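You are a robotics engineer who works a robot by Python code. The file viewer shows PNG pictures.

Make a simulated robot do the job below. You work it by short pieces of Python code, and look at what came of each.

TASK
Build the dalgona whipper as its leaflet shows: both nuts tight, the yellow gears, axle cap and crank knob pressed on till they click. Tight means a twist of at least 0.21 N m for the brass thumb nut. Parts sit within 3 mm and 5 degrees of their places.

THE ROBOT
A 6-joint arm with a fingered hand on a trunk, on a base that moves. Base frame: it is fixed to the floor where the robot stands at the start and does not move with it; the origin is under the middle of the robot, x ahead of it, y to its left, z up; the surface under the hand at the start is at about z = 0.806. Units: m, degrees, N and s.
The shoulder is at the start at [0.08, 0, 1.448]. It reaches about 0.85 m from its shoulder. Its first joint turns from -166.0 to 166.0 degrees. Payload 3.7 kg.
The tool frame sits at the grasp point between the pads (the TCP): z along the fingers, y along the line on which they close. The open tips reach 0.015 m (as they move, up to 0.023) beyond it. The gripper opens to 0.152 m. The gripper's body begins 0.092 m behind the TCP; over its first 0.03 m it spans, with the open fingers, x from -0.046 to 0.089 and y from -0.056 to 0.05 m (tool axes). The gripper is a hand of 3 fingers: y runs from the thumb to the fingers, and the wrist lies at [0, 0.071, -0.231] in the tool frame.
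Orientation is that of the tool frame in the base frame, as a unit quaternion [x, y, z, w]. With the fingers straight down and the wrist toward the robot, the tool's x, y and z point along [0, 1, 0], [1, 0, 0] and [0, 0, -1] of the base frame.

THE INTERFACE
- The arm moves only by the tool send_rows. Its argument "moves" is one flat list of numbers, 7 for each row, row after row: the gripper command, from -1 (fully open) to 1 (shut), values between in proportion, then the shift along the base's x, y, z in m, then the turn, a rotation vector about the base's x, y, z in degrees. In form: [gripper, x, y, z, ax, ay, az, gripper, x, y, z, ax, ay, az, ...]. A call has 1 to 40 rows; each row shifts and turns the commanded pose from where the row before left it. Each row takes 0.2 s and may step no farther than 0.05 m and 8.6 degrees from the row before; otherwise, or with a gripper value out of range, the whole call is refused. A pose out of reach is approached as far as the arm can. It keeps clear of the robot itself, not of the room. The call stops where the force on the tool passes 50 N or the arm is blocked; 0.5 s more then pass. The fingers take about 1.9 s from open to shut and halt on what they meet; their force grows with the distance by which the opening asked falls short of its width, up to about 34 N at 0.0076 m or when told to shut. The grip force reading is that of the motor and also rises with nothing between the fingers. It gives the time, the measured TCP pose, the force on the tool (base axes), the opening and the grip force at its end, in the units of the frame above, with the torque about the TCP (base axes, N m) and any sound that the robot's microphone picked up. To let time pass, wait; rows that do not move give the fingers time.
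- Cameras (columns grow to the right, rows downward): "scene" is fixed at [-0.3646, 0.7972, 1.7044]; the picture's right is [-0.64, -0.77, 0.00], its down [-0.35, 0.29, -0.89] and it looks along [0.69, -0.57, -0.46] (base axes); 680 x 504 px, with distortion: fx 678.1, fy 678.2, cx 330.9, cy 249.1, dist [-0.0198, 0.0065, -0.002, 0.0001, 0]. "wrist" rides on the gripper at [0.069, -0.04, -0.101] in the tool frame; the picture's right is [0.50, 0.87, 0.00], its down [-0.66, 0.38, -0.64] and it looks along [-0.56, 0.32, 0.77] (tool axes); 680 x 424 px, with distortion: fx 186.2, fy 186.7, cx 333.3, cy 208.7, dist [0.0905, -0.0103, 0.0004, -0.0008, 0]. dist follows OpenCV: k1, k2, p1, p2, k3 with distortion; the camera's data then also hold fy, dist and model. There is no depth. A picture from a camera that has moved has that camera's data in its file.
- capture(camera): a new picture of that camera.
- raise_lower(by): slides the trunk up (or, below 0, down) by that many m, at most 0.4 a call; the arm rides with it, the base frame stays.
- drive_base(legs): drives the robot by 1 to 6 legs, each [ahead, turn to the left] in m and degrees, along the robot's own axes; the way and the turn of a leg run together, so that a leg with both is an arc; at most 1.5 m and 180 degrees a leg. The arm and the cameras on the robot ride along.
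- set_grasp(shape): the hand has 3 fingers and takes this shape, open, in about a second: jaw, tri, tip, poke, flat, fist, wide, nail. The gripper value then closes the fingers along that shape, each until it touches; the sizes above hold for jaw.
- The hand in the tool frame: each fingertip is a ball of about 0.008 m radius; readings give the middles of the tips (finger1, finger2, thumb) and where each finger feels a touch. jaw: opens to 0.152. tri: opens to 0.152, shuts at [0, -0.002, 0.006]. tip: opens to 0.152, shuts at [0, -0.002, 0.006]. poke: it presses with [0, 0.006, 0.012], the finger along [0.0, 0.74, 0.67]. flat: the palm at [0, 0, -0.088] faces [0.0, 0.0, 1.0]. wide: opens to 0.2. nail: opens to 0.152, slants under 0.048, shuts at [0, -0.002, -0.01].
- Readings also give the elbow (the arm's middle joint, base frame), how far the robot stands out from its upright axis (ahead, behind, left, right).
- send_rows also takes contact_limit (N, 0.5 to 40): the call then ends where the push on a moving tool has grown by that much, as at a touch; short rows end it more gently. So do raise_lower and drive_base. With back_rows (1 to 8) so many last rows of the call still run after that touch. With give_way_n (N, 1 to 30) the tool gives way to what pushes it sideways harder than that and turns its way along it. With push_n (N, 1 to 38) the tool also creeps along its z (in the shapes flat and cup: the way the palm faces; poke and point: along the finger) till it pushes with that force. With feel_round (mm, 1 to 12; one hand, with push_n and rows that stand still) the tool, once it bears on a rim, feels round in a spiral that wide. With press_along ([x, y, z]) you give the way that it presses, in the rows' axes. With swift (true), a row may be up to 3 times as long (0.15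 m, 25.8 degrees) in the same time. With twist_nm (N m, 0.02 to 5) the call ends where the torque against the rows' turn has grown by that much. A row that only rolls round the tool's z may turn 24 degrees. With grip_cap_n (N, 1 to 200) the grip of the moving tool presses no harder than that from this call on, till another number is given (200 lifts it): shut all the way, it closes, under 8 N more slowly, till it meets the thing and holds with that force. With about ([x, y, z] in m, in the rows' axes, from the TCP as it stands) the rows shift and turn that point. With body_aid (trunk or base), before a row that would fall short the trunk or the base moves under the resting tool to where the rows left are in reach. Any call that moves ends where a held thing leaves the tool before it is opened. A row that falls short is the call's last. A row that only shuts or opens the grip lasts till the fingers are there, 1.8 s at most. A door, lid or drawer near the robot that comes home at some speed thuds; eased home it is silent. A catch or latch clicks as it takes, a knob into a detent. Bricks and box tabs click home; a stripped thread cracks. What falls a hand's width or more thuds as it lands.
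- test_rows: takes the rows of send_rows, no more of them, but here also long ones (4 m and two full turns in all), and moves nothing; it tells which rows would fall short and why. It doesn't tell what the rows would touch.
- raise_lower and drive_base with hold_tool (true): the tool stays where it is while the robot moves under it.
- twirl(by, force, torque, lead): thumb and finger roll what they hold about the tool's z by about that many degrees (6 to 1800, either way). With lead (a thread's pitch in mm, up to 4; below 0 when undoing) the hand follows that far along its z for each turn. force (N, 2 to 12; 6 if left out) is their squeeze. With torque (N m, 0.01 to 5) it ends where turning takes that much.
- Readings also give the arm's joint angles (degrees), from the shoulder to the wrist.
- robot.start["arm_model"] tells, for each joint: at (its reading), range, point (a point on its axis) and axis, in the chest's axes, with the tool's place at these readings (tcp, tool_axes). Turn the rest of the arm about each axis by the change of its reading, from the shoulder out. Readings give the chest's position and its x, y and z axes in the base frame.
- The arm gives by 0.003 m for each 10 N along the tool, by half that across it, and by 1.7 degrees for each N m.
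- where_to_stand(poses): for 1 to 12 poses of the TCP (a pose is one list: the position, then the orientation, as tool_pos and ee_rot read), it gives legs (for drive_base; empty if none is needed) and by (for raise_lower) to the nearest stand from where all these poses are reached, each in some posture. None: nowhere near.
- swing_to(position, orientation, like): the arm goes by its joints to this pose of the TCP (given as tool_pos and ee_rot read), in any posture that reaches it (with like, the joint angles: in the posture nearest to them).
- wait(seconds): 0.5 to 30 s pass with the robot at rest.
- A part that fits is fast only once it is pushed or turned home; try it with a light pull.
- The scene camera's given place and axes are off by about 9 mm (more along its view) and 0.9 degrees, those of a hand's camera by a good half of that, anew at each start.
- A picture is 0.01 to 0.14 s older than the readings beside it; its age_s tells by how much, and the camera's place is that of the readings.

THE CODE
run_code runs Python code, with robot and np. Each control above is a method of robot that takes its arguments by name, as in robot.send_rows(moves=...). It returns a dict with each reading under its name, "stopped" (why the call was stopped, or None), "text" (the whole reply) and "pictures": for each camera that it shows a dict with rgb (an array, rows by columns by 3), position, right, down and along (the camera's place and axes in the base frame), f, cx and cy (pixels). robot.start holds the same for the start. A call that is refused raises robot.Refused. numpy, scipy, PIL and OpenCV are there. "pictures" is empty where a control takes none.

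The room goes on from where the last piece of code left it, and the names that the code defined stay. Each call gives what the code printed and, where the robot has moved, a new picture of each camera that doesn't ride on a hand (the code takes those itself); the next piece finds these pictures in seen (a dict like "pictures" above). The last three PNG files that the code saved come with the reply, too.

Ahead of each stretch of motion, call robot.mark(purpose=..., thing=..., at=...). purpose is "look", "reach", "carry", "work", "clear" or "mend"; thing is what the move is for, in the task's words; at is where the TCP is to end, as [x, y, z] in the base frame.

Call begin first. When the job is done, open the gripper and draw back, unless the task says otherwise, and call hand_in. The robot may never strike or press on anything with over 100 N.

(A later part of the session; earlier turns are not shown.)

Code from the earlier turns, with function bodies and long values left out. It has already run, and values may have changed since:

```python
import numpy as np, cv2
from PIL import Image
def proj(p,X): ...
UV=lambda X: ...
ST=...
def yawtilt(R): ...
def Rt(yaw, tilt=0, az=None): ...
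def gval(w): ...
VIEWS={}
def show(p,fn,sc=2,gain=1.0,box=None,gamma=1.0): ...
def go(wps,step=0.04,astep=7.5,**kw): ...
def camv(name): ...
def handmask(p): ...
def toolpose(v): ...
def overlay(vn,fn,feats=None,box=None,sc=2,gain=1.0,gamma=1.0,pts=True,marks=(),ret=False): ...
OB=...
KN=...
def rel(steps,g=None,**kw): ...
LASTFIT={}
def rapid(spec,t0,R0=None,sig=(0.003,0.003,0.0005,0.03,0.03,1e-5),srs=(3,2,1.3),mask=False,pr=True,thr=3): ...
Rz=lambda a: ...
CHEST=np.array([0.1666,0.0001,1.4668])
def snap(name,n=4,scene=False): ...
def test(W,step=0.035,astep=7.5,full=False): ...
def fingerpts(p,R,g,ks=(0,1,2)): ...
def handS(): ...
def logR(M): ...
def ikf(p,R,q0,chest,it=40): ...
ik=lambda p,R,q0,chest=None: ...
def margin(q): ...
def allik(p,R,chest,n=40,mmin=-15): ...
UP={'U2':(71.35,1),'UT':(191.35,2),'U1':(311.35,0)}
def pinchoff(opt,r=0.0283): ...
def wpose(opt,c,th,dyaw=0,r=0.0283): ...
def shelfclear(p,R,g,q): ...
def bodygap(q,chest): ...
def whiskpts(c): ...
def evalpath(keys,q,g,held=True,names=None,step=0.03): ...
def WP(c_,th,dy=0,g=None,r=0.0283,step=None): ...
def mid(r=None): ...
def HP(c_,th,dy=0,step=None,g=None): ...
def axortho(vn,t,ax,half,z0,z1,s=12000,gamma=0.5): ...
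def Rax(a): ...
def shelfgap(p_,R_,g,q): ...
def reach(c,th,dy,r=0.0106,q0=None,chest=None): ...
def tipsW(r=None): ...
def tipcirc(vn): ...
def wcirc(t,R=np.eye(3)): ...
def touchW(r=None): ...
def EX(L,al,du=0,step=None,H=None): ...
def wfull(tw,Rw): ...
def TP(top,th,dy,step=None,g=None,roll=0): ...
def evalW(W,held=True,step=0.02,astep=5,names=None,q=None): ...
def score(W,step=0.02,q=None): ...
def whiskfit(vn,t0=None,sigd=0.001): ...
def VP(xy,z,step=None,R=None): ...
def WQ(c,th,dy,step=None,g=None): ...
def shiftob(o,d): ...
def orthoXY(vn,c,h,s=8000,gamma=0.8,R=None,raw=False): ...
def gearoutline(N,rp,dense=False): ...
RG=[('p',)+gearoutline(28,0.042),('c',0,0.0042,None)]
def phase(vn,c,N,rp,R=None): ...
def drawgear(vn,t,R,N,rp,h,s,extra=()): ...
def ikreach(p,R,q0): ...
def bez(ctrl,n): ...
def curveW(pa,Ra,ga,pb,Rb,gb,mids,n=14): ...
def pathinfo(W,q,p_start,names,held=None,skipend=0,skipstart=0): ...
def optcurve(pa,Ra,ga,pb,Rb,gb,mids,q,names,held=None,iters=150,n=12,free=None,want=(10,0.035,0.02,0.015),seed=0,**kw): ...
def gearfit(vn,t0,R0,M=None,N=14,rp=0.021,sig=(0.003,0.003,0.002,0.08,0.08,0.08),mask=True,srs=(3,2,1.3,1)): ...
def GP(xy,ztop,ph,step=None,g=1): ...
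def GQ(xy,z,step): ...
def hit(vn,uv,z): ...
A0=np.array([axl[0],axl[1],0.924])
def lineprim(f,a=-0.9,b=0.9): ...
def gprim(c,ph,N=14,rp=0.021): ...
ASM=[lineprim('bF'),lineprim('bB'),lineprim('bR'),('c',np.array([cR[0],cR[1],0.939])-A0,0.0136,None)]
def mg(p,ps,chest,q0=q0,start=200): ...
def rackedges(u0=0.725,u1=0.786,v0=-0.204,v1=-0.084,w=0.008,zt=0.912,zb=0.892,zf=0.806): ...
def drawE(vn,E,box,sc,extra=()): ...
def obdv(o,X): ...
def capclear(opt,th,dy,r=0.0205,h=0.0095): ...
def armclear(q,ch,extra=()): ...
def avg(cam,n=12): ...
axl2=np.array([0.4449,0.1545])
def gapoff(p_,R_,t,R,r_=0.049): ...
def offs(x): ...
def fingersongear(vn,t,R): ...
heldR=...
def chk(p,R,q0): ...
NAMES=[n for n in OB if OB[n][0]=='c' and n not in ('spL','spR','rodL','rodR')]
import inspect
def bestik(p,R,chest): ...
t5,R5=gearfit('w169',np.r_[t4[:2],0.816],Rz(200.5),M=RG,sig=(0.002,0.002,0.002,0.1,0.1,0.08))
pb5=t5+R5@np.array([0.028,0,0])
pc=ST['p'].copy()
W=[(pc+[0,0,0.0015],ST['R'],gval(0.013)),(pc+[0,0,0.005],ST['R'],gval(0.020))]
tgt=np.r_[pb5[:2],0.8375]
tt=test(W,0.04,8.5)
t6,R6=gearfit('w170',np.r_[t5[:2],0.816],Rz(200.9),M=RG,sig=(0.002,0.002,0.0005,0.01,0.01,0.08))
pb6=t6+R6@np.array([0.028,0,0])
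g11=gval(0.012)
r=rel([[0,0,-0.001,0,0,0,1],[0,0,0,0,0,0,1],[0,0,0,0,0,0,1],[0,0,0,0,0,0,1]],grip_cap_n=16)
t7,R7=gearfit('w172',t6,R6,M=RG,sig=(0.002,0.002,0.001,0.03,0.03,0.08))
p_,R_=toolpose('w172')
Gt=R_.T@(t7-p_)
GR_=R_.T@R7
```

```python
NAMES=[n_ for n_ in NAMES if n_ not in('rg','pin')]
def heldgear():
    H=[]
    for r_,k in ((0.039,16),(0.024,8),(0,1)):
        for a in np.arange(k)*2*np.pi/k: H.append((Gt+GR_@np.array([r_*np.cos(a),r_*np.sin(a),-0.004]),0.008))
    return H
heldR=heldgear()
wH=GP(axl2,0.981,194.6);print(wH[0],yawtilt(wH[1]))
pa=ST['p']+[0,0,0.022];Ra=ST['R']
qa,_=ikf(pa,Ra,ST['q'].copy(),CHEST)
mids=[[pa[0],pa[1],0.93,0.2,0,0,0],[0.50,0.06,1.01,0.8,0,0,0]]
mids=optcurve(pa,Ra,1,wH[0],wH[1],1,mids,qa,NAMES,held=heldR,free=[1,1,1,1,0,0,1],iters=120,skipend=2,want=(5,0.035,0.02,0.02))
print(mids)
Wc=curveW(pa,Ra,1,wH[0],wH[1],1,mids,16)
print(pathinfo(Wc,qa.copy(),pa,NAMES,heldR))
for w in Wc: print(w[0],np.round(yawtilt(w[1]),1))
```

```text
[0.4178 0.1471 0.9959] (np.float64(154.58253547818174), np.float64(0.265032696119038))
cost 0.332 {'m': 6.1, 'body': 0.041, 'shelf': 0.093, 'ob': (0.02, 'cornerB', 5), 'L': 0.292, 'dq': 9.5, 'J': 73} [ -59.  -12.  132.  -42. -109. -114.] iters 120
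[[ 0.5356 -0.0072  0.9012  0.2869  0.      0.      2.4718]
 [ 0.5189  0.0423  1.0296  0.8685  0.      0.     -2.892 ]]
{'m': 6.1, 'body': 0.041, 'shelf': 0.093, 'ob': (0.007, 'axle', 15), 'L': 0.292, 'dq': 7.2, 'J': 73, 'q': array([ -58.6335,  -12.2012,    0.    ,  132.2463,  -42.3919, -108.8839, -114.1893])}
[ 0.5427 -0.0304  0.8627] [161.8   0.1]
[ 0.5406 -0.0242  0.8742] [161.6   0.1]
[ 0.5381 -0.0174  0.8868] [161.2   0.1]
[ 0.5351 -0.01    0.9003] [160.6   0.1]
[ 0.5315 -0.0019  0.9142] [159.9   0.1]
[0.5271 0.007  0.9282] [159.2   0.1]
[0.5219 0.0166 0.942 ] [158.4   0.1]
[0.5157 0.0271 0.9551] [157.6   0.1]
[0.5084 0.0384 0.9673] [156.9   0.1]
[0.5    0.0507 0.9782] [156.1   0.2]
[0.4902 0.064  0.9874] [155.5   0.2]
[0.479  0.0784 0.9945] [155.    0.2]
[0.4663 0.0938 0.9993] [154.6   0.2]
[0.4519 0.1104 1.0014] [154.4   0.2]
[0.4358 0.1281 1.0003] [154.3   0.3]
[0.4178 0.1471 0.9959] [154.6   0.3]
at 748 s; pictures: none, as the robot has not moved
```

```python
robot.mark(purpose='carry',thing='red gear',at=(wH[0]-[0,0,0.031]).round(4).tolist())
r=rel([[0,0,0.003],[0,0,0.005],[0,0,0.007],[0,0,0.007]],g=1)
print(r['fingertips'],r.get('touch'))
snap('w173');p_,R_=toolpose('w173')
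t8,R8=gearfit('w173',p_+R_@Gt,R_@GR_,M=RG,sig=(0.002,0.002,0.002,0.1,0.1,0.05))
print('pin in tool',R_.T@(t8+R8@np.array([0.028,0,0])-p_))
show(VIEWS['w173'],'a.png',4,box=(220,90,460,270),gamma=0.8)
```

```text
t 749.5 p [ 0.5444 -0.0372  0.8513] yaw 161.93 tilt 0.16 F [-0.4, -0.4, 0.5] T [-0.03, 0.03, -0.02] w 0.0024 gf 15.5 q [3.3, -10.7, 0.0, 98.9, -12.6, -50.0, -160.4] STOP: None
   > touch: [[0.0036, 0.0023, 0.0051], [-0.0024, 0.0028, 0.0049], [0.0, -0.0024, 0.0045]]
   > joints allow a turn about the tool's z of: [110.0, 0.0]
[[0.008, 0.0044, 0.0062], [-0.0065, 0.0039, 0.005], [-0.0006, -0.008, 0.0057]] [[0.0036, 0.0023, 0.0051], [-0.0024, 0.0028, 0.0049], [0.0, -0.0024, 0.0045]]
fit [ 0.5699 -0.0241  0.8348] axis [ 0.0157 -0.      0.9999] yaw -156.94 sd [ 0.11  0.41  0.59  7.49 12.46  2.71] [('w173', 'p', 100, 0.18)]
   in tool [-0.0192 -0.0206  0.0161] [-0.0024 -0.0131 -0.9999]
pin in tool [-0.0008  0.0004  0.0158]
at 750 s; pictures: scene, a.png
```

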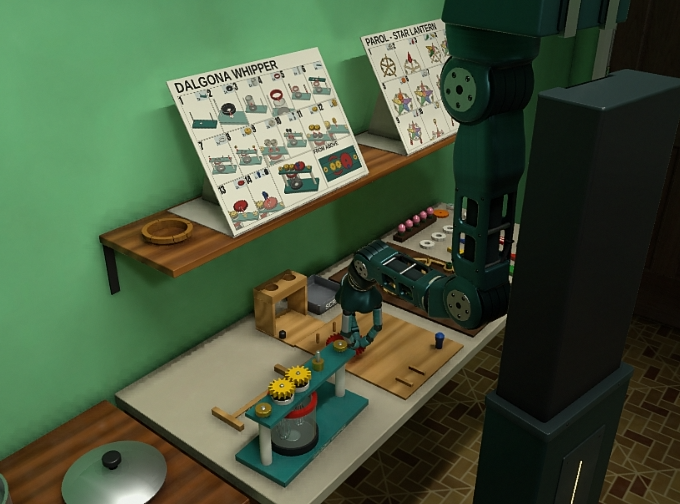

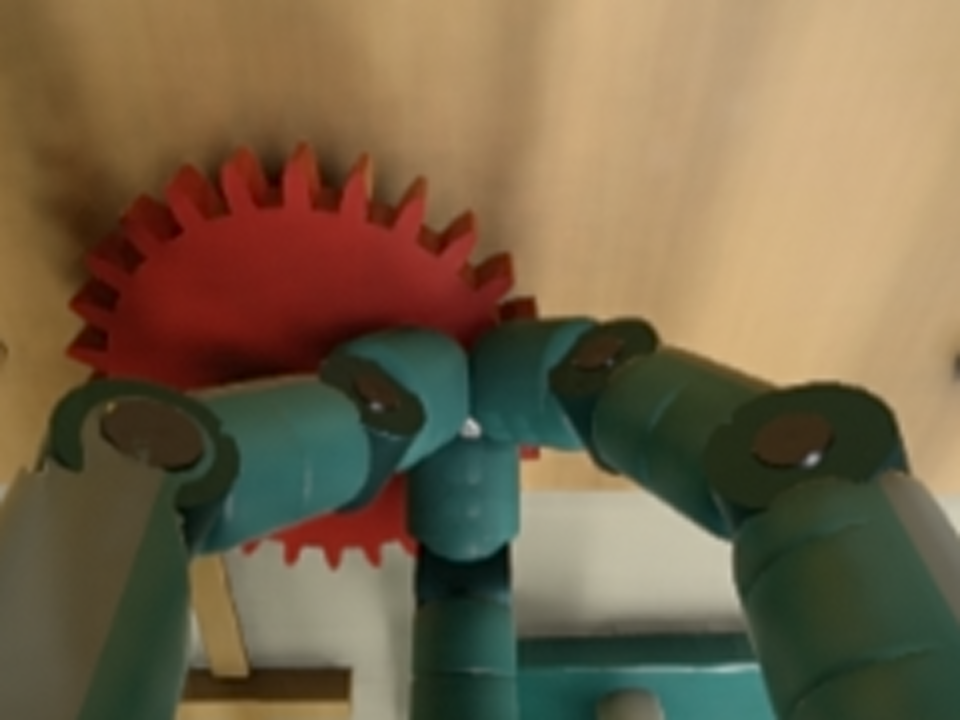

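```python
Gt=R_.T@(t8-p_);GR_=R_.T@R8
wH=GP(axl2,0.981,194.6);print(wH[0],yawtilt(wH[1]))
Wf=curveW(ST['p'],ST['R'],1,wH[0],wH[1],1,mids,200)
Pp=np.array([ST['p']]+[w[0] for w in Wf]);Ls=np.r_[0,np.cumsum(np.linalg.norm(np.diff(Pp,axis=0),axis=1))]
n=18;vv=np.minimum(1,np.minimum((np.arange(n)+1)/3,(n-np.arange(n))/4));ss=np.cumsum(vv)/vv.sum()*Ls[-1]
Wc=[Wf[min(199,max(0,int(np.argmin(np.abs(Ls-s)))-1))] for s in ss]
print(pathinfo(Wc,ST['q'].copy(),ST['p'],NAMES,heldgear(),skipend=4))
tt=test(Wc,0.04,8);assert 'every row is in reach' in tt
r=go(Wc,0.04,8)
print(r['fingertips'],r.get('touch'))
snap('w174',scene=True);p_,R_=toolpose('w174')
t9,R9=gearfit('w174',p_+R_@Gt,R_@GR_,M=RG,sig=(0.002,0.002,0.002,0.1,0.1,0.05))
print('pin in tool',R_.T@(t9+R9@np.array([0.028,0,0])-p_))
show(VIEWS['w174'],'a.png',2,gamma=0.8)
show(VIEWS['Sw174'],'b.png',6,box=(240,300,380,420),gamma=0.8)
```

```text
[0.4176 0.1466 0.9968] (np.float64(153.40173781824666), np.float64(0.7654253084458279))
{'m': 5.1, 'body': 0.04, 'shelf': 0.093, 'ob': (0.0128, 'axle', 13), 'L': 0.294, 'dq': 5.7, 'J': 73, 'q': array([ -59.576 ,  -12.0164,    0.    ,  132.0541,  -43.8229, -109.8833, -113.1167])}
18 rows: every row is in reach
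fingertips at the last pose, as now bent (base frame): [[0.41, 0.141, 0.992], [0.417, 0.154, 0.993], [0.423, 0.143, 0.992]]
t 753.6 p [0.4162 0.1458 0.9979] yaw 153.60 tilt 0.58 F [0.9, -0.1, -0.6] T [-0.01, 0.0, -0.01] w 0.0024 gf 16.1 q [-59.7, -12.0, 0.0, 132.2, -43.7, -110.2, -113.4] STOP: None
   > touch: [[0.0027, 0.0023, 0.0055], [-0.0034, 0.0022, 0.0049], [-0.0001, -0.0021, 0.0043]]
   > joints allow a turn about the tool's z of: [0.0, -60.0]
[[0.008, 0.0044, 0.0062], [-0.0065, 0.0039, 0.005], [-0.0006, -0.008, 0.0057]] [[0.0027, 0.0023, 0.0055], [-0.0034, 0.0022, 0.0049], [-0.0001, -0.0021, 0.0043]]
fit [0.4434 0.1546 0.981 ] axis [ 0.0095 -0.0033  0.9999] yaw -164.90 sd [ 0.16  0.4   0.61  7.83 12.6   2.95] [('w174', 'p', 98, 0.23)]
   in tool [-0.0195 -0.0204  0.0164] [ 0.0008 -0.0196 -0.9998]
pin in tool [-0.0009  0.0006  0.016 ]
at 754 s; pictures: scene, a.png, b.png
```

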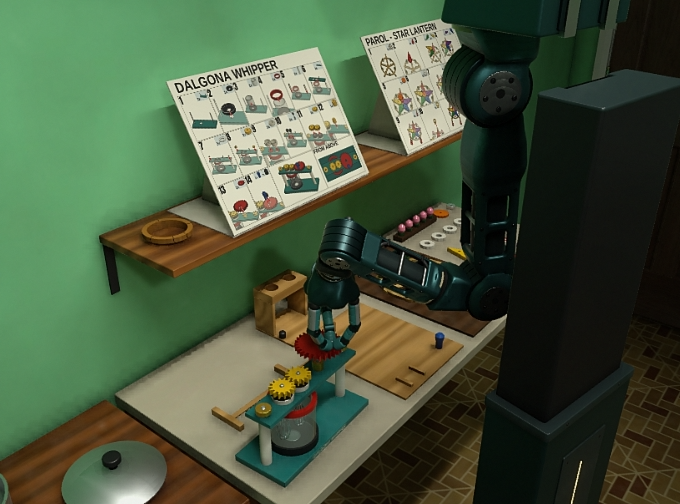

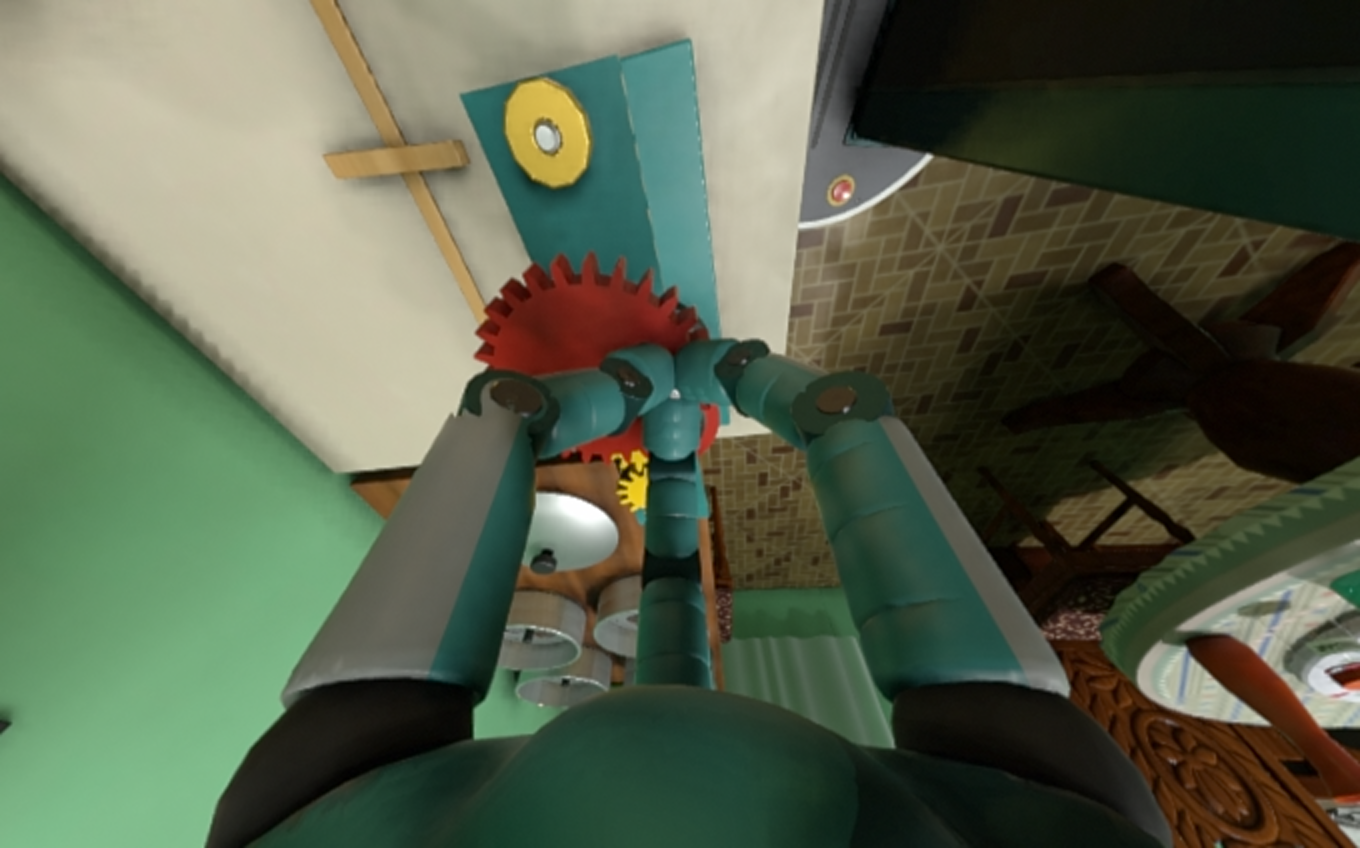

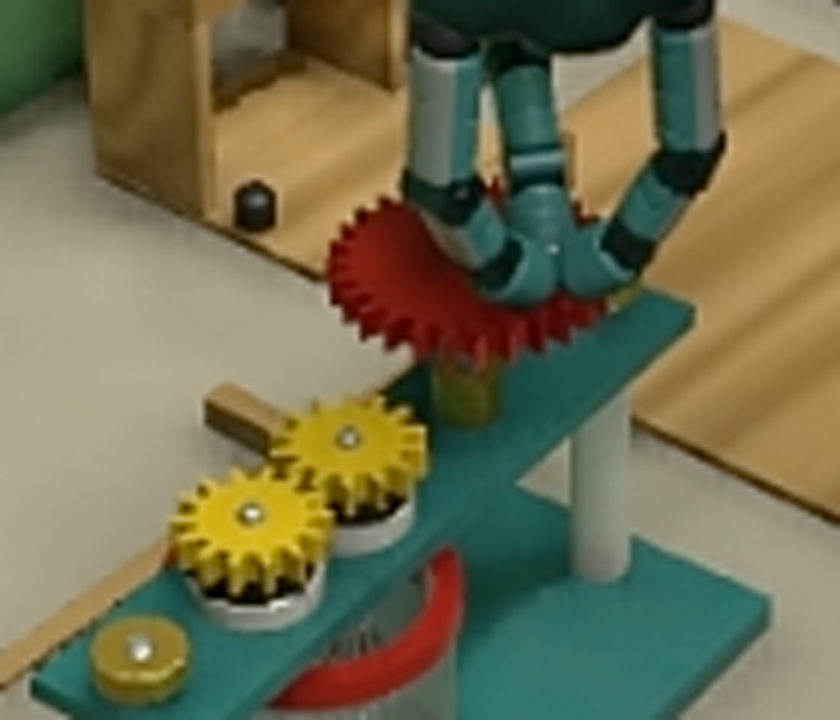

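```python
print(A0,[ (p[0],)+tuple(np.shape(x) if hasattr(x,'shape') and np.size(x)>3 else x for x in p[1:]) for p in ASM])
def redmask(vn,t,R,rad=0.047):
    q=camv(vn);m=handmask(VIEWS[vn]).copy();an=np.radians(np.arange(0,360,6))
    P=np.vstack([np.c_[rad*np.cos(an),rad*np.sin(an),0*an+z] for z in (0,-0.01)])@R.T+t
    hull=cv2.convexHull(proj(q,P).astype(np.float32)).astype(np.int32);m=m.astype(np.uint8);cv2.fillConvexPoly(m,hull,1);return m
m0=VIEWS['w174'].get('mask');VIEWS['w174']['mask']=redmask('w174',t9,R9)
ta,Ra_=rapid({'w174':ASM},A0,np.eye(3),sig=(0.003,0.003,0.002,0.005,0.005,0.005),srs=(3,2,1.3,1),mask=True)
def drawfit(vn,box,sc,gamma=0.8):
    im=overlay(vn,None,[],box,sc,gamma=gamma,ret=True,pts=False);q=camv(vn)
    for o in LASTFIT['ob']:
        if o[0]!=vn: continue
        for uv,uo in zip(proj(q,o[2]@LASTFIT['R'].T+LASTFIT['t']),o[3]):
            cv2.circle(im,tuple(int(round(x)) for x in (uv-box[:2]+0.5)*sc-0.5),1,(255,0,255),-1)
            cv2.circle(im,tuple(int(round(x)) for x in (uo-box[:2]+0.5)*sc-0.5),1,(0,255,0),-1)
    return im
Image.fromarray(drawfit('w174',(200,0,400,280),4)).save('a.png')
VIEWS['w174']['mask']=m0
```

```text
[0.4449 0.1544 0.924 ] [('l', array([-0.0074, -0.0813,  0.    ]), array([-0.0661,  0.1397,  0.    ])), ('l', array([ 0.0468, -0.0669,  0.    ]), array([-0.0119,  0.1541,  0.    ])), ('l', array([-0.0018, -0.0893,  0.    ]), array([ 0.0434, -0.0773,  0.    ])), ('c', array([ 0.018 , -0.0687,  0.015 ]), 0.0136, None)]
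fit [0.445  0.1543 0.9235] axis [-0.0072 -0.0059  1.    ] yaw 0.11 sd [0.13 0.04 0.47 3.26 4.09 1.08] [('w174', 'l', 10, 0.31), ('w174', 'l', 8, 0.17), ('w174', 'l', 24, 0.08), ('w174', 'c', 34, 0.45)]
at 754 s; pictures: a.png
```

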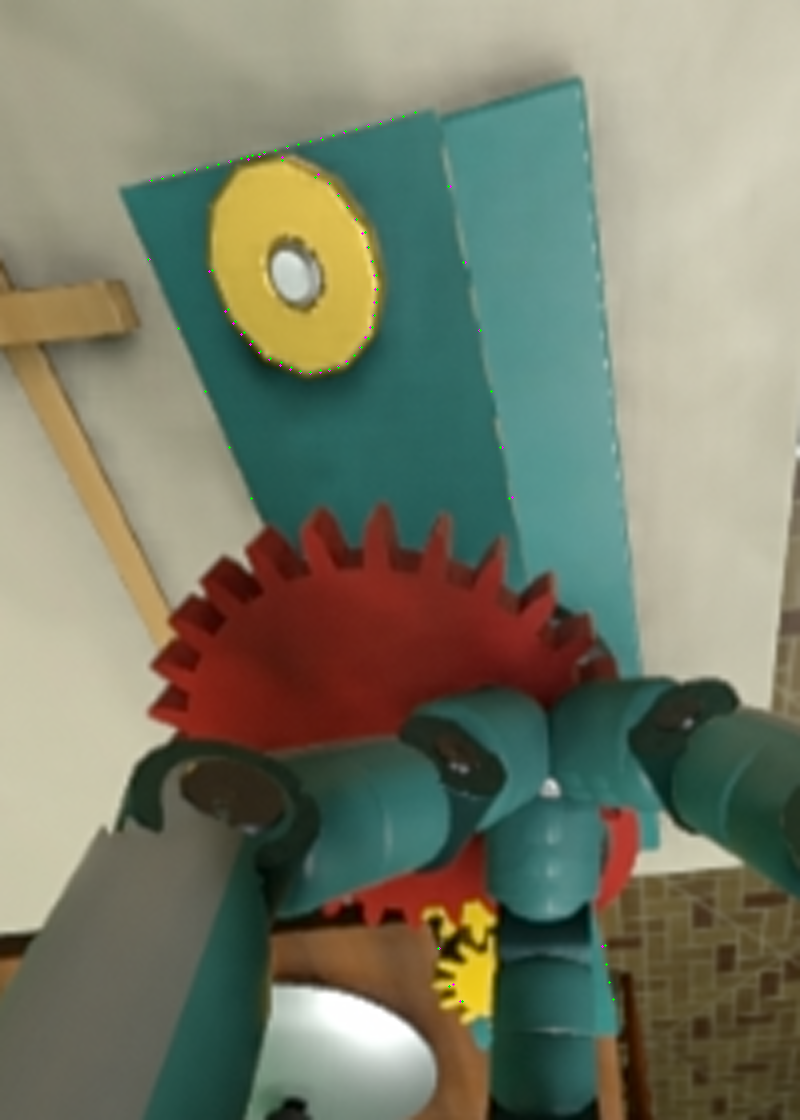

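```python
def gearstate(vn,pr=True):
    global Gt,GR_
    p_,R_=toolpose(vn)
    t,R=gearfit(vn,p_+R_@Gt,R_@GR_,M=RG,sig=(0.001,0.001,0.001,0.03,0.03,0.04))
    m0=VIEWS[vn].get('mask');VIEWS[vn]['mask']=redmask(vn,t,R)
    ta,Ra_=rapid({vn:ASM},A0,np.eye(3),sig=(0.003,0.003,0.002,0.003,0.003,0.005),srs=(3,2,1.3,1),mask=True)
    VIEWS[vn]['mask']=m0
    ax=ta[:2]+[-0.0003,-0.0002]
    print('gear-axle mm',((t[:2]-ax)*1000).round(2),'top over bridge',round(t[2]-ta[2],4),'yaw',round(np.degrees(np.arctan2(R[1,0],R[0,0]))%360-np.degrees(np.arctan2(Ra_[1,0],Ra_[0,0])),2),'pin in tool',R_.T@(t+R@np.array([0.028,0,0])-p_))
    return t,R,ax,ta
Gt=R_.T@(t9-p_);GR_=R_.T@R9
w=GP([0.4447,0.1541],0.9742,194.7)
print(w[0]-ST['p'],yawtilt(w[1]))
r=go([w+(0.004,)],contact_limit=2)
snap('w175');tA,RA,axA,ta=gearstate('w175')
```

```text
[ 0.0011 -0.0002 -0.007 ] (np.float64(153.19158575488382), np.float64(1.1264555541498866))
t 754.3 p [0.4187 0.1455 0.9898] yaw 153.18 tilt 1.06 F [0.3, -0.5, -0.4] T [-0.01, 0.03, 0.03] w 0.0024 gf 15.6 q [-59.7, -12.6, 0.0, 131.0, -43.8, -108.7, -111.6] STOP: None
   > touch: [[0.0027, 0.0018, 0.0058], [-0.0029, 0.0023, 0.0045], [0.0004, -0.0016, 0.0045]]
   > joints allow a turn about the tool's z of: [10.0, -60.0]
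fit [0.4455 0.1539 0.9745] axis [-0.0016 -0.004   1.    ] yaw -165.46 sd [ 0.15  0.35  0.52  7.6  11.69  2.96] [('w175', 'p', 100, 0.25)]
   in tool [-0.0195 -0.0204  0.0164] [-0.0014 -0.019  -0.9998]
fit [0.4452 0.1548 0.9227] axis [-0.0033 -0.0013  1.    ] yaw 0.16 sd [0.12 0.04 0.4  2.34 2.79 0.97] [('w175', 'l', 11, 0.32), ('w175', 'l', 9, 0.24), ('w175', 'l', 24, 0.08), ('w175', 'c', 37, 0.61)]
gear-axle mm [ 0.58 -0.64] top over bridge 0.0518 yaw 194.38 pin in tool [-0.0009  0.0006  0.016 ]
at 754 s; pictures: scene
```

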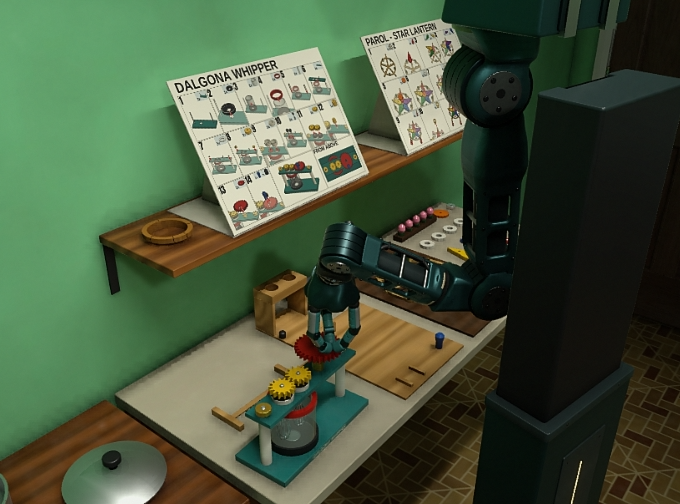

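```python
r=rel([[-0.0005,0.0005,-0.0015]]+[[0,0,-0.001]]*6+[[0,0,-0.0015]]*4,g=1,contact_limit=2)
snap('w176',scene=True);tA,RA,axA,ta=gearstate('w176')
show(VIEWS['w176'],'a.png',4,box=(200,90,440,290),gamma=0.8)
show(VIEWS['Sw176'],'b.png',6,box=(240,300,380,420),gamma=0.8)
```

```text
t 756.9 p [0.419  0.1465 0.9774] yaw 153.18 tilt 1.06 F [0.0, -0.6, -0.3] T [-0.01, 0.02, 0.0] w 0.0025 gf 16.0 q [-59.9, -13.2, 0.0, 128.6, -43.2, -106.6, -109.3] STOP: None
   > touch: [[0.0025, 0.0026, 0.0049], [-0.0038, 0.0019, 0.0051], [0.0, -0.0016, 0.0049]]
   > joints allow a turn about the tool's z of: [10.0, -60.0]
fit [0.4456 0.1552 0.9617] axis [ 0.0069 -0.0004  1.    ] yaw -165.30 sd [ 0.15  0.36  0.52  6.9  11.27  2.83] [('w176', 'p', 98, 0.17)]
   in tool [-0.0195 -0.0204  0.0166] [-0.0087 -0.0253 -0.9996]
fit [0.4452 0.1551 0.9241] axis [-0.0023 -0.0049  1.    ] yaw 0.09 sd [0.12 0.04 0.36 2.17 2.73 0.92] [('w176', 'l', 12, 0.37), ('w176', 'l', 10, 0.11), ('w176', 'l', 24, 0.06), ('w176', 'c', 34, 0.49)]
gear-axle mm [0.65 0.31] top over bridge 0.0376 yaw 194.61 pin in tool [-0.0009  0.0006  0.0159]
at 757 s; pictures: scene, a.png, b.png
```

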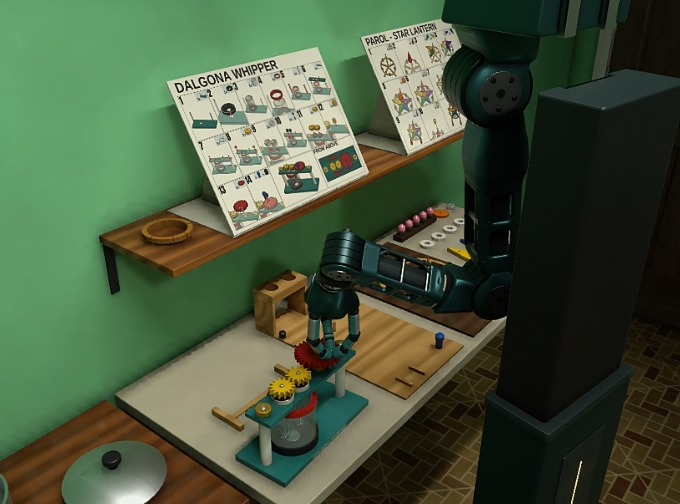

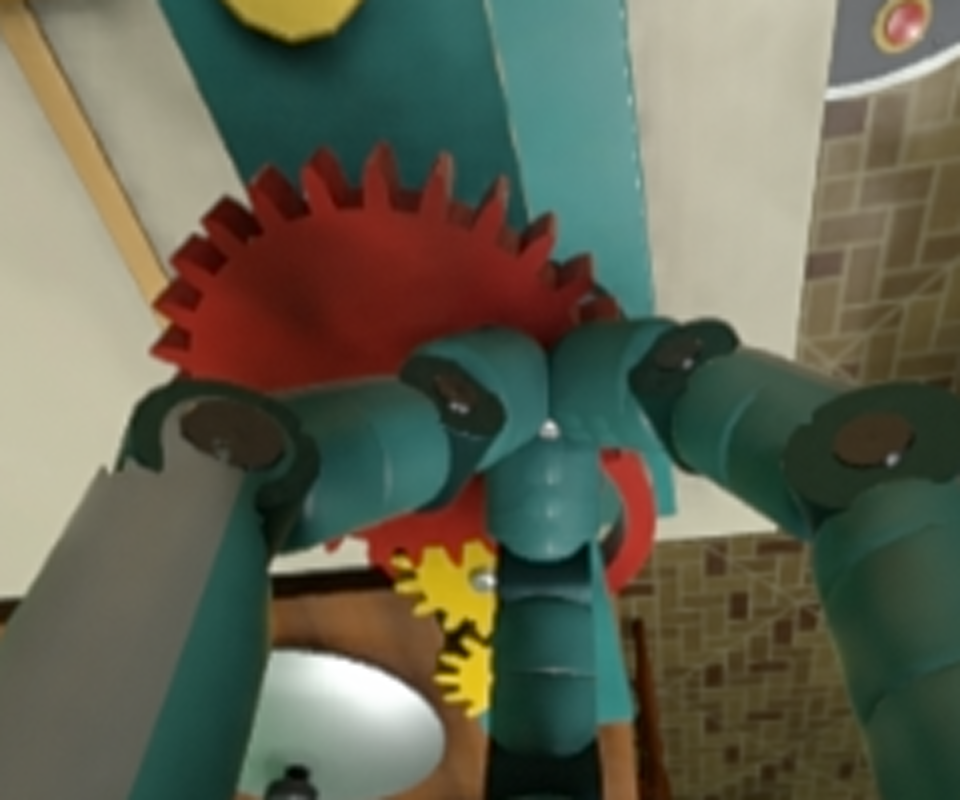

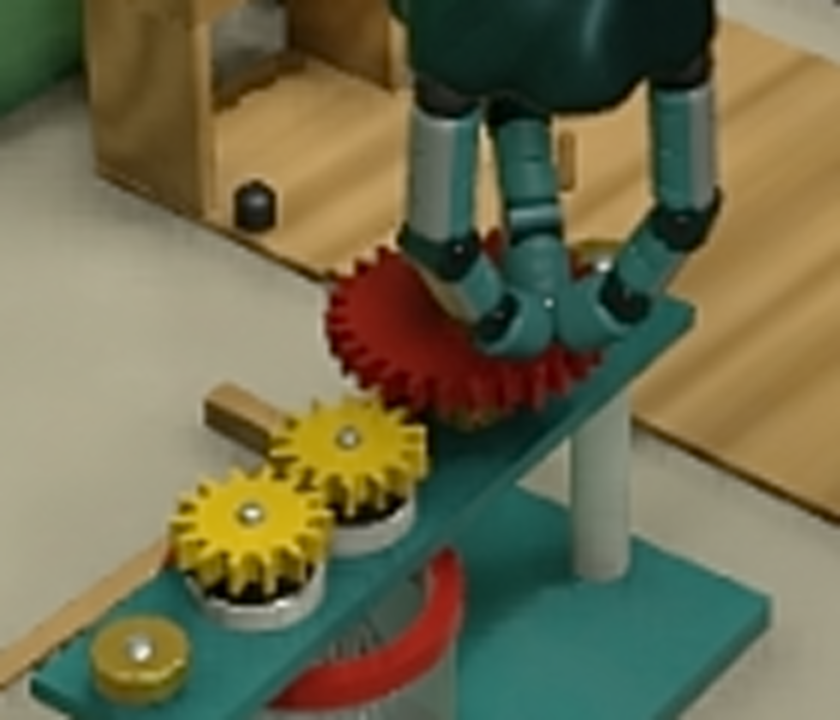

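```python
r=rel([[-0.0002,0,-0.001]]+[[0,0,-0.001]]*13,g=1,contact_limit=2.5)
snap('w177',scene=True);tA,RA,axA,ta=gearstate('w177')
show(VIEWS['w177'],'a.png',4,box=(200,90,440,290),gamma=0.8)
show(VIEWS['Sw177'],'b.png',6,box=(240,300,380,420),gamma=0.8)
```

```text
t 760.7 p [0.4172 0.1465 0.9639] yaw 153.18 tilt 1.13 F [0.9, -0.6, 1.5] T [-0.01, -0.08, 0.01] w 0.0025 gf 16.4 q [-60.1, -14.1, 0.0, 126.2, -42.7, -104.3, -106.9] STOP: stopped in row 14: the force on the tool changed by as much as was asked; the commanded pose now lies on the row's line, as far along as the tool got
   > touch: [[0.0023, 0.0018, 0.005], [-0.0031, 0.0023, 0.0048], [-0.0011, -0.0029, 0.0073]]
   > joints allow a turn about the tool's z of: [10.0, -60.0]
   > stopped in row 14: the force on the tool changed by as much as was asked; the commanded pose now lies on the row's line, as far along as the tool got
fit [0.4449 0.1551 0.9488] axis [-0.0172 -0.0146  0.9997] yaw -165.13 sd [ 0.16  0.34  0.51  8.09 11.73  3.32] [('w177', 'p', 93, 0.24)]
   in tool [-0.02   -0.0205  0.0159] [ 0.0157 -0.0116 -0.9998]
fit [0.4447 0.1547 0.923 ] axis [-0.0036 -0.0007  1.    ] yaw 0.21 sd [0.12 0.03 0.34 2.14 2.67 0.9 ] [('w177', 'l', 13, 0.28), ('w177', 'l', 8, 0.2), ('w177', 'l', 24, 0.09), ('w177', 'c', 38, 0.47)]
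gear-axle mm [0.46 0.65] top over bridge 0.0258 yaw 194.66 pin in tool [-0.0013  0.0004  0.0159]
at 761 s; pictures: scene, a.png, b.png
```

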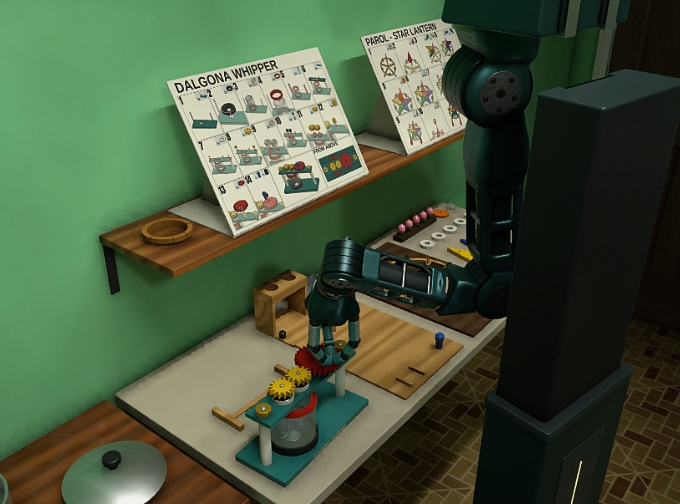

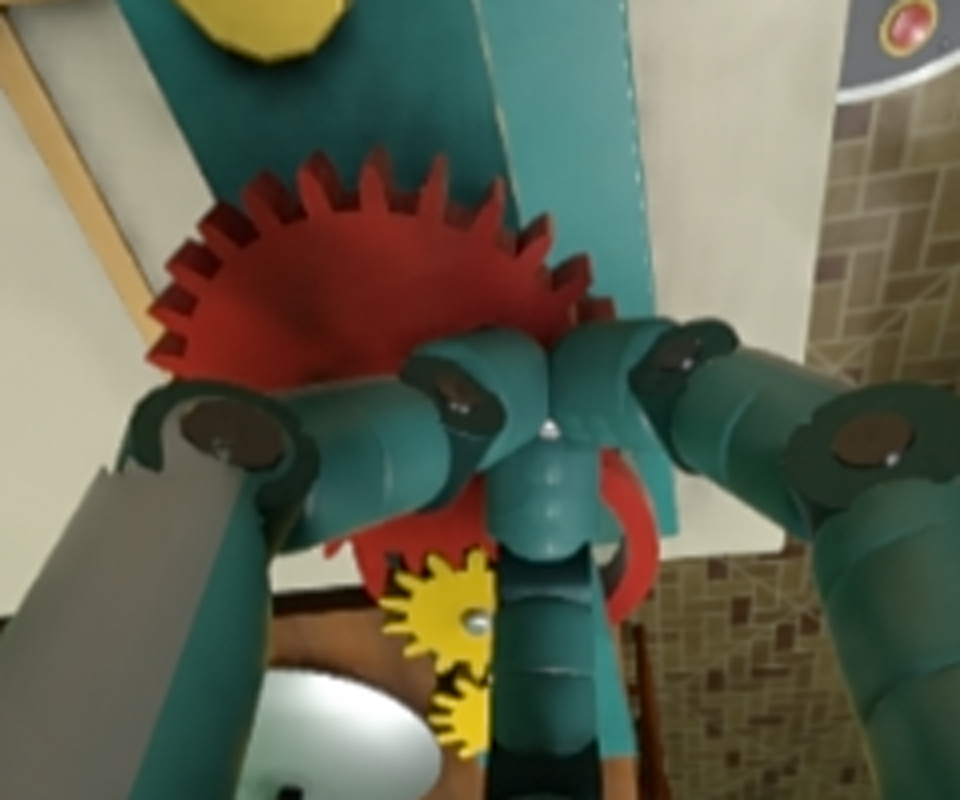

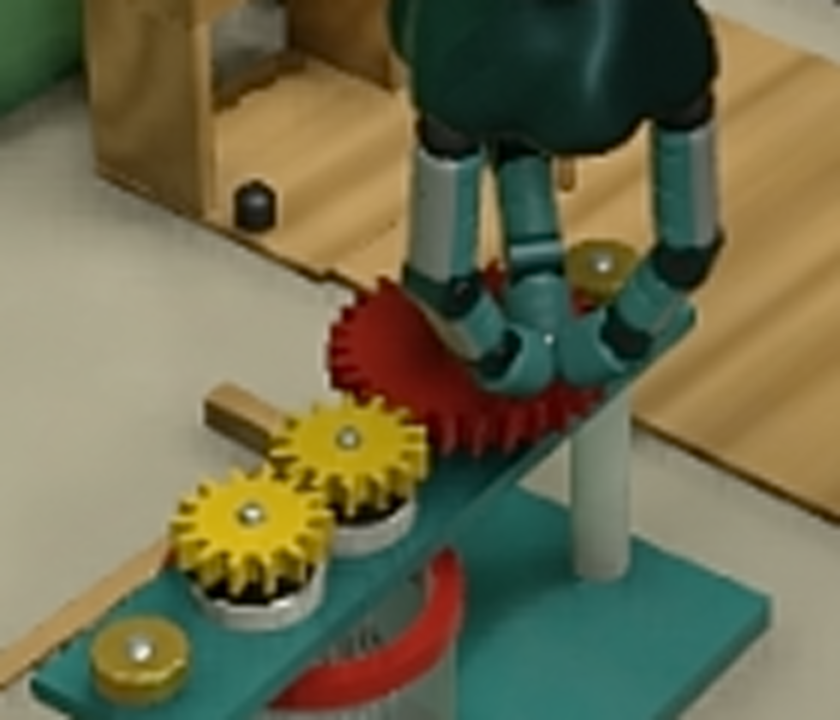

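```python
print(UP,KN)
OB['rg']=('c',0.4449,0.1545,0.045,0.950);pinP=np.array([0.4449,0.1545])+0.028*np.array([np.cos(np.radians(194.7)),np.sin(np.radians(194.7))]);OB['pin']=('c',pinP[0],pinP[1],0.003,0.964)
NAMES=NAMES+['rg','pin']
for opt in UP:
  for th in (40,46,52,58):
    for dy in (-30,-15,0,15,30,45,60):
        p_,R_=wpose(opt,np.array([0.4449,0.1545,0.951+0.0095]),th,dy,0.016)
        b=bestik(p_,R_,CHEST);b2=bestik(p_+[0,0,0.02],R_,CHEST)
        if b is None or b[0]<0 or b[1]<0.02: continue
        S=fingerpts(p_,R_,gval(0.016))+[(p_+R_@c_,r_) for c_,r_ in handS()];X=np.array([s[0] for s in S]);rr=np.array([s[1] for s in S])
        print(opt,th,dy,b,b2[0] if b2 else None,{n:round(float((obdv(OB[n],X)-rr).min()),4) for n in ('pin','rg','gA','nutR')})
```

```text
{'U2': (71.35, 1), 'UT': (191.35, 2), 'U1': (311.35, 0)} [(0.008, (0.05, -0.045), (0.027, -0.015)), (0.04, (0.063, -0.05), (0.05, -0.018)), (0.069, (0.071, -0.0547), (0.07, -0.0195)), (0.085, (0.069, -0.052), (0.08, -0.0165))]
U2 40 15 (3, 0.05, [-68, -22, 0, 126, -39, -112, -19]) -1 {'pin': 0.0114, 'rg': 0.002, 'gA': 0.0166, 'nutR': 0.0326}
U2 40 30 (17, 0.025, [-61, -27, 0, 130, -38, -97, -35]) 13 {'pin': 0.005, 'rg': 0.002, 'gA': 0.02, 'nutR': 0.0297}
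U2 46 15 (7, 0.053, [-73, -25, 0, 125, -41, -108, -10]) 3 {'pin': 0.0111, 'rg': 0.002, 'gA': 0.0162, 'nutR': 0.0311}
U2 46 30 (19, 0.022, [-64, -31, 0, 128, -40, -91, -26]) 14 {'pin': 0.0042, 'rg': 0.002, 'gA': 0.02, 'nutR': 0.0271}
U2 52 15 (9, 0.061, [-79, -27, 0, 123, -43, -106, 0]) 6 {'pin': 0.0109, 'rg': 0.002, 'gA': 0.0158, 'nutR': 0.0295}
U2 52 30 (21, 0.026, [-68, -34, 0, 126, -43, -85, -16]) 16 {'pin': 0.0037, 'rg': 0.002, 'gA': 0.02, 'nutR': 0.0241}
U2 58 15 (11, 0.074, [-85, -28, 0, 120, -46, -104, 10]) 8 {'pin': 0.0107, 'rg': 0.002, 'gA': 0.0153, 'nutR': 0.0275}
U2 58 30 (24, 0.074, [-73, -36, 0, 123, -47, -82, -5]) 19 {'pin': 0.0035, 'rg': 0.002, 'gA': 0.02, 'nutR': 0.0211}
UT 40 -30 (9, 0.084, [-88, -13, 0, 105, -80, -106, -89]) 8 {'pin': 0.0021, 'rg': 0.002, 'gA': 0.0093, 'nutR': 0.0426}
UT 40 -15 (21, 0.087, [-90, -22, 0, 112, -80, -94, -89]) 20 {'pin': 0.0088, 'rg': 0.002, 'gA': 0.0099, 'nutR': 0.0401}
UT 40 0 (31, 0.083, [-89, -31, 0, 116, -81, -77, -88]) 26 {'pin': 0.0146, 'rg': 0.002, 'gA': 0.0127, 'nutR': 0.0353}
UT 40 15 (28, 0.07, [-74, -38, 0, 119, -85, -47, -87]) 23 {'pin': 0.0114, 'rg': 0.002, 'gA': 0.0166, 'nutR': 0.0303}
UT 46 -30 (6, 0.087, [-91, -12, 0, 100, -85, -109, -86]) 5 {'pin': 0.0011, 'rg': 0.002, 'gA': 0.0072, 'nutR': 0.0426}
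UT 46 -15 (17, 0.089, [-95, -21, 0, 106, -85, -98, -85]) 16 {'pin': 0.0081, 'rg': 0.002, 'gA': 0.008, 'nutR': 0.0398}
UT 46 0 (31, 0.093, [-96, -30, 0, 111, -87, -84, -82]) 31 {'pin': 0.0143, 'rg': 0.002, 'gA': 0.0112, 'nutR': 0.0343}
UT 46 15 (27, 0.087, [-83, -39, 0, 114, -94, -57, -76]) 26 {'pin': 0.0111, 'rg': 0.002, 'gA': 0.0162, 'nutR': 0.0289}
UT 52 -30 (3, 0.088, [-94, -11, 0, 93, -89, -112, -83]) 3 {'pin': 0.0005, 'rg': 0.002, 'gA': 0.0051, 'nutR': 0.0426}
UT 52 -15 (12, 0.08, [-99, -20, 0, 100, -90, -103, -81]) 12 {'pin': 0.0077, 'rg': 0.002, 'gA': 0.006, 'nutR': 0.0394}
UT 52 0 (24, 0.086, [-101, -29, 0, 106, -92, -91, -77]) 25 {'pin': 0.0141, 'rg': 0.002, 'gA': 0.0097, 'nutR': 0.0332}
UT 52 15 (28, 0.099, [-93, -38, 0, 109, -100, -69, -69]) 27 {'pin': 0.0109, 'rg': 0.002, 'gA': 0.0158, 'nutR': 0.0275}
UT 58 -30 (1, 0.223, [84, -65, 0, 86, 116, -89, 19]) 0 {'pin': 0.0004, 'rg': 0.002, 'gA': 0.003, 'nutR': 0.0426}
UT 58 -15 (8, 0.074, [-102, -18, 0, 94, -94, -107, -77]) 9 {'pin': 0.0075, 'rg': 0.002, 'gA': 0.0041, 'nutR': 0.039}
UT 58 0 (18, 0.077, [-106, -27, 0, 99, -96, -97, -73]) 19 {'pin': 0.014, 'rg': 0.002, 'gA': 0.0083, 'nutR': 0.0321}
UT 58 15 (30, 0.094, [-102, -36, 0, 102, -103, -81, -64]) 28 {'pin': 0.0107, 'rg': 0.002, 'gA': 0.0153, 'nutR': 0.0259}
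U1 40 -30 (18, 0.036, [-64, -25, 0, 129, -11, -67, 131]) 14 {'pin': 0.0021, 'rg': 0.002, 'gA': 0.0116, 'nutR': 0.0426}
U1 46 -30 (21, 0.05, [-72, -26, 0, 126, -21, -66, 139]) 17 {'pin': 0.0011, 'rg': 0.002, 'gA': 0.0093, 'nutR': 0.0426}
U1 52 -30 (25, 0.065, [-79, -25, 0, 122, -32, -66, 147]) 20 {'pin': 0.0005, 'rg': 0.002, 'gA': 0.007, 'nutR': 0.0426}
U1 52 -15 (21, 0.036, [-71, -33, 0, 126, -18, -53, 124]) 17 {'pin': 0.0077, 'rg': 0.002, 'gA': 0.0081, 'nutR': 0.0394}
U1 58 -30 (18, 0.078, [-86, -25, 0, 118, -41, -68, 154]) 21 {'pin': 0.0004, 'rg': 0.002, 'gA': 0.0046, 'nutR': 0.0426}
U1 58 -15 (25, 0.061, [-81, -33, 0, 122, -32, -52, 138]) 20 {'pin': 0.0075, 'rg': 0.002, 'gA': 0.006, 'nutR': 0.039}
U1 58 0 (23, 0.044, [-59, -39, 0, 124, 2, -38, 88]) 18 {'pin': 0.014, 'rg': 0.002, 'gA': 0.0106, 'nutR': 0.0321}
at 761 s; pictures: none, as the robot has not moved
```

```python
for opt,ths in (('U2',(44,48,52)),('U1',(52,58))):
  for th in ths:
    for dy in (-20,-25,-30,-35,-40):
        p_,R_,o=capclear(opt,th,dy,0.0205)
        b=bestik(p_,R_,CHEST)
        q=np.array(b[2],float) if b else None
        print(opt,th,dy,{k:round(float(v)*1000,1) for k,v in o.items() if k not in('scrap','peg2')},b,shelfgap(p_,R_,0.7,q)[0] if b else None,'cam',UV(p_+R_@np.array([0.074,-0.043,-0.108])).round(3))
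Image.fromarray(orthoXY('w163',[0.63,0.07,0.806],0.11,3500)).save('a.png')
Image.fromarray(orthoXY('w163',[0.715,0.047,0.806],0.04,9000)).save('b.png')
```

```text
U2 44 -20 {'rackL': -3.5, 'rackTop': -5.6, 'peg1': 1.3, 'blkR': 38.3, 'floor': 9.6} (42, 0.216, [-20, 18, 0, 49, -42, -73, -2]) 0.0693 cam [ 0.58  -0.048  0.845]
U2 44 -25 {'rackL': -2.5, 'rackTop': -5.2, 'peg1': 2.9, 'blkR': 29.8, 'floor': 9.6} (40, 0.229, [-21, 21, 0, 44, -41, -75, 3]) 0.0658 cam [ 0.584 -0.037  0.845]
U2 44 -30 {'rackL': -1.4, 'rackTop': -4.8, 'peg1': 6.2, 'blkR': 22.8, 'floor': 9.6} (36, 0.245, [-22, 24, 0, 38, -39, -76, 9]) 0.0625 cam [ 0.59  -0.027  0.845]
U2 44 -35 {'rackL': -0.4, 'rackTop': -4.2, 'peg1': 10.8, 'blkR': 17.9, 'floor': 9.6} (28, 0.265, [-23, 29, 0, 30, -38, -76, 16]) 0.0489 cam [ 0.596 -0.017  0.845]
U2 44 -40 {'rackL': 0.0, 'rackTop': -3.6, 'peg1': 16.1, 'blkR': 15.6, 'floor': 9.6} None None cam [ 0.603 -0.008  0.845]
U2 48 -20 {'rackL': -2.6, 'rackTop': -1.5, 'peg1': -1.6, 'blkR': 33.1, 'floor': 8.1} (45, 0.207, [-21, 16, 0, 49, -45, -70, 3]) 0.0855 cam [ 0.578 -0.048  0.836]
U2 48 -25 {'rackL': -1.6, 'rackTop': -1.3, 'peg1': 0.7, 'blkR': 23.5, 'floor': 8.1} (42, 0.221, [-23, 19, 0, 44, -44, -73, 8]) 0.0835 cam [ 0.583 -0.037  0.836]
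U2 48 -30 {'rackL': -0.5, 'rackTop': -1.0, 'peg1': 4.9, 'blkR': 15.2, 'floor': 8.1} (36, 0.238, [-24, 23, 0, 38, -42, -74, 14]) 0.0726 cam [ 0.588 -0.026  0.836]
U2 48 -35 {'rackL': 0.5, 'rackTop': -0.6, 'peg1': 10.2, 'blkR': 9.0, 'floor': 8.1} (26, 0.261, [-24, 28, 0, 28, -41, -74, 21]) 0.0655 cam [ 0.595 -0.016  0.836]
U2 48 -40 {'rackL': -0.1, 'rackTop': -0.2, 'peg1': 15.9, 'blkR': 6.2, 'floor': 8.1} None None cam [ 0.602 -0.007  0.836]
U2 52 -20 {'rackL': -2.2, 'rackTop': 3.0, 'peg1': -3.8, 'blkR': 29.4, 'floor': 6.5} (45, 0.201, [-23, 15, 0, 47, -48, -68, 8]) 0.1031 cam [ 0.577 -0.047  0.826]
U2 52 -25 {'rackL': -1.0, 'rackTop': 3.1, 'peg1': -0.6, 'blkR': 18.8, 'floor': 6.5} (40, 0.216, [-24, 19, 0, 42, -47, -70, 14]) 0.0919 cam [ 0.582 -0.036  0.826]
U2 52 -30 {'rackL': 0.1, 'rackTop': 3.2, 'peg1': 4.3, 'blkR': 9.1, 'floor': 6.5} (33, 0.235, [-25, 23, 0, 35, -46, -72, 20]) 0.0847 cam [ 0.587 -0.026  0.826]
U2 52 -35 {'rackL': 1.3, 'rackTop': 3.3, 'peg1': 10.0, 'blkR': 1.0, 'floor': 6.5} (21, 0.262, [-26, 29, 0, 23, -45, -71, 28]) 0.0761 cam [ 0.594 -0.015  0.826]
U2 52 -40 {'rackL': -0.2, 'rackTop': 3.4, 'peg1': 16.0, 'blkR': -3.3, 'floor': 6.5} None None cam [ 0.601 -0.006  0.826]
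U1 52 -20 {'rackL': -2.2, 'rackTop': 3.0, 'peg1': -3.8, 'blkR': 32.3, 'floor': 3.8} (59, 0.156, [-2, 6, 0, 61, 45, -42, 27]) 0.1186 cam [ 0.677 -0.004  0.927]
U1 52 -25 {'rackL': -1.0, 'rackTop': 3.1, 'peg1': -0.6, 'blkR': 33.8, 'floor': 3.8} (60, 0.154, [-5, 6, 0, 62, 42, -37, 35]) 0.1138 cam [ 0.685 -0.002  0.927]
U1 52 -30 {'rackL': 0.1, 'rackTop': 3.2, 'peg1': 4.3, 'blkR': 35.9, 'floor': 3.8} (60, 0.154, [-8, 6, 0, 62, 36, -32, 45]) 0.1148 cam [ 0.693 -0.001  0.927]
U1 52 -35 {'rackL': 1.3, 'rackTop': 3.3, 'peg1': 10.0, 'blkR': 38.8, 'floor': 3.8} (59, 0.156, [-11, 6, 0, 61, 29, -28, 57]) 0.1213 cam [0.701 0.    0.927]
U1 52 -40 {'rackL': -0.2, 'rackTop': 3.4, 'peg1': 16.0, 'blkR': 39.7, 'floor': 3.8} (58, 0.16, [-13, 7, 0, 60, 20, -25, 71]) 0.1198 cam [0.709 0.    0.927]
U1 58 -20 {'rackL': -0.6, 'rackTop': 9.0, 'peg1': -4.8, 'blkR': 27.0, 'floor': 1.6} (56, 0.149, [-3, 5, 0, 58, 53, -35, 16]) 0.1394 cam [ 0.666 -0.001  0.921]
U1 58 -25 {'rackL': 0.4, 'rackTop': 9.0, 'peg1': -0.9, 'blkR': 27.1, 'floor': 1.6} (57, 0.147, [-6, 4, 0, 59, 49, -29, 25]) 0.1438 cam [0.675 0.003 0.921]
U1 58 -30 {'rackL': 1.4, 'rackTop': 9.1, 'peg1': 4.5, 'blkR': 28.7, 'floor': 1.6} (56, 0.148, [-9, 5, 0, 58, 42, -23, 37]) 0.1406 cam [0.683 0.005 0.921]
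U1 58 -35 {'rackL': 1.1, 'rackTop': 9.1, 'peg1': 10.5, 'blkR': 30.8, 'floor': 1.6} (55, 0.152, [-13, 5, 0, 57, 31, -19, 53]) 0.1484 cam [0.692 0.007 0.921]
U1 58 -40 {'rackL': -0.4, 'rackTop': 9.1, 'peg1': 16.7, 'blkR': 28.5, 'floor': 1.6} (54, 0.158, [-16, 7, 0, 56, 14, -16, 74]) 0.1409 cam [0.701 0.008 0.921]
at 761 s; pictures: a.png, b.png
```

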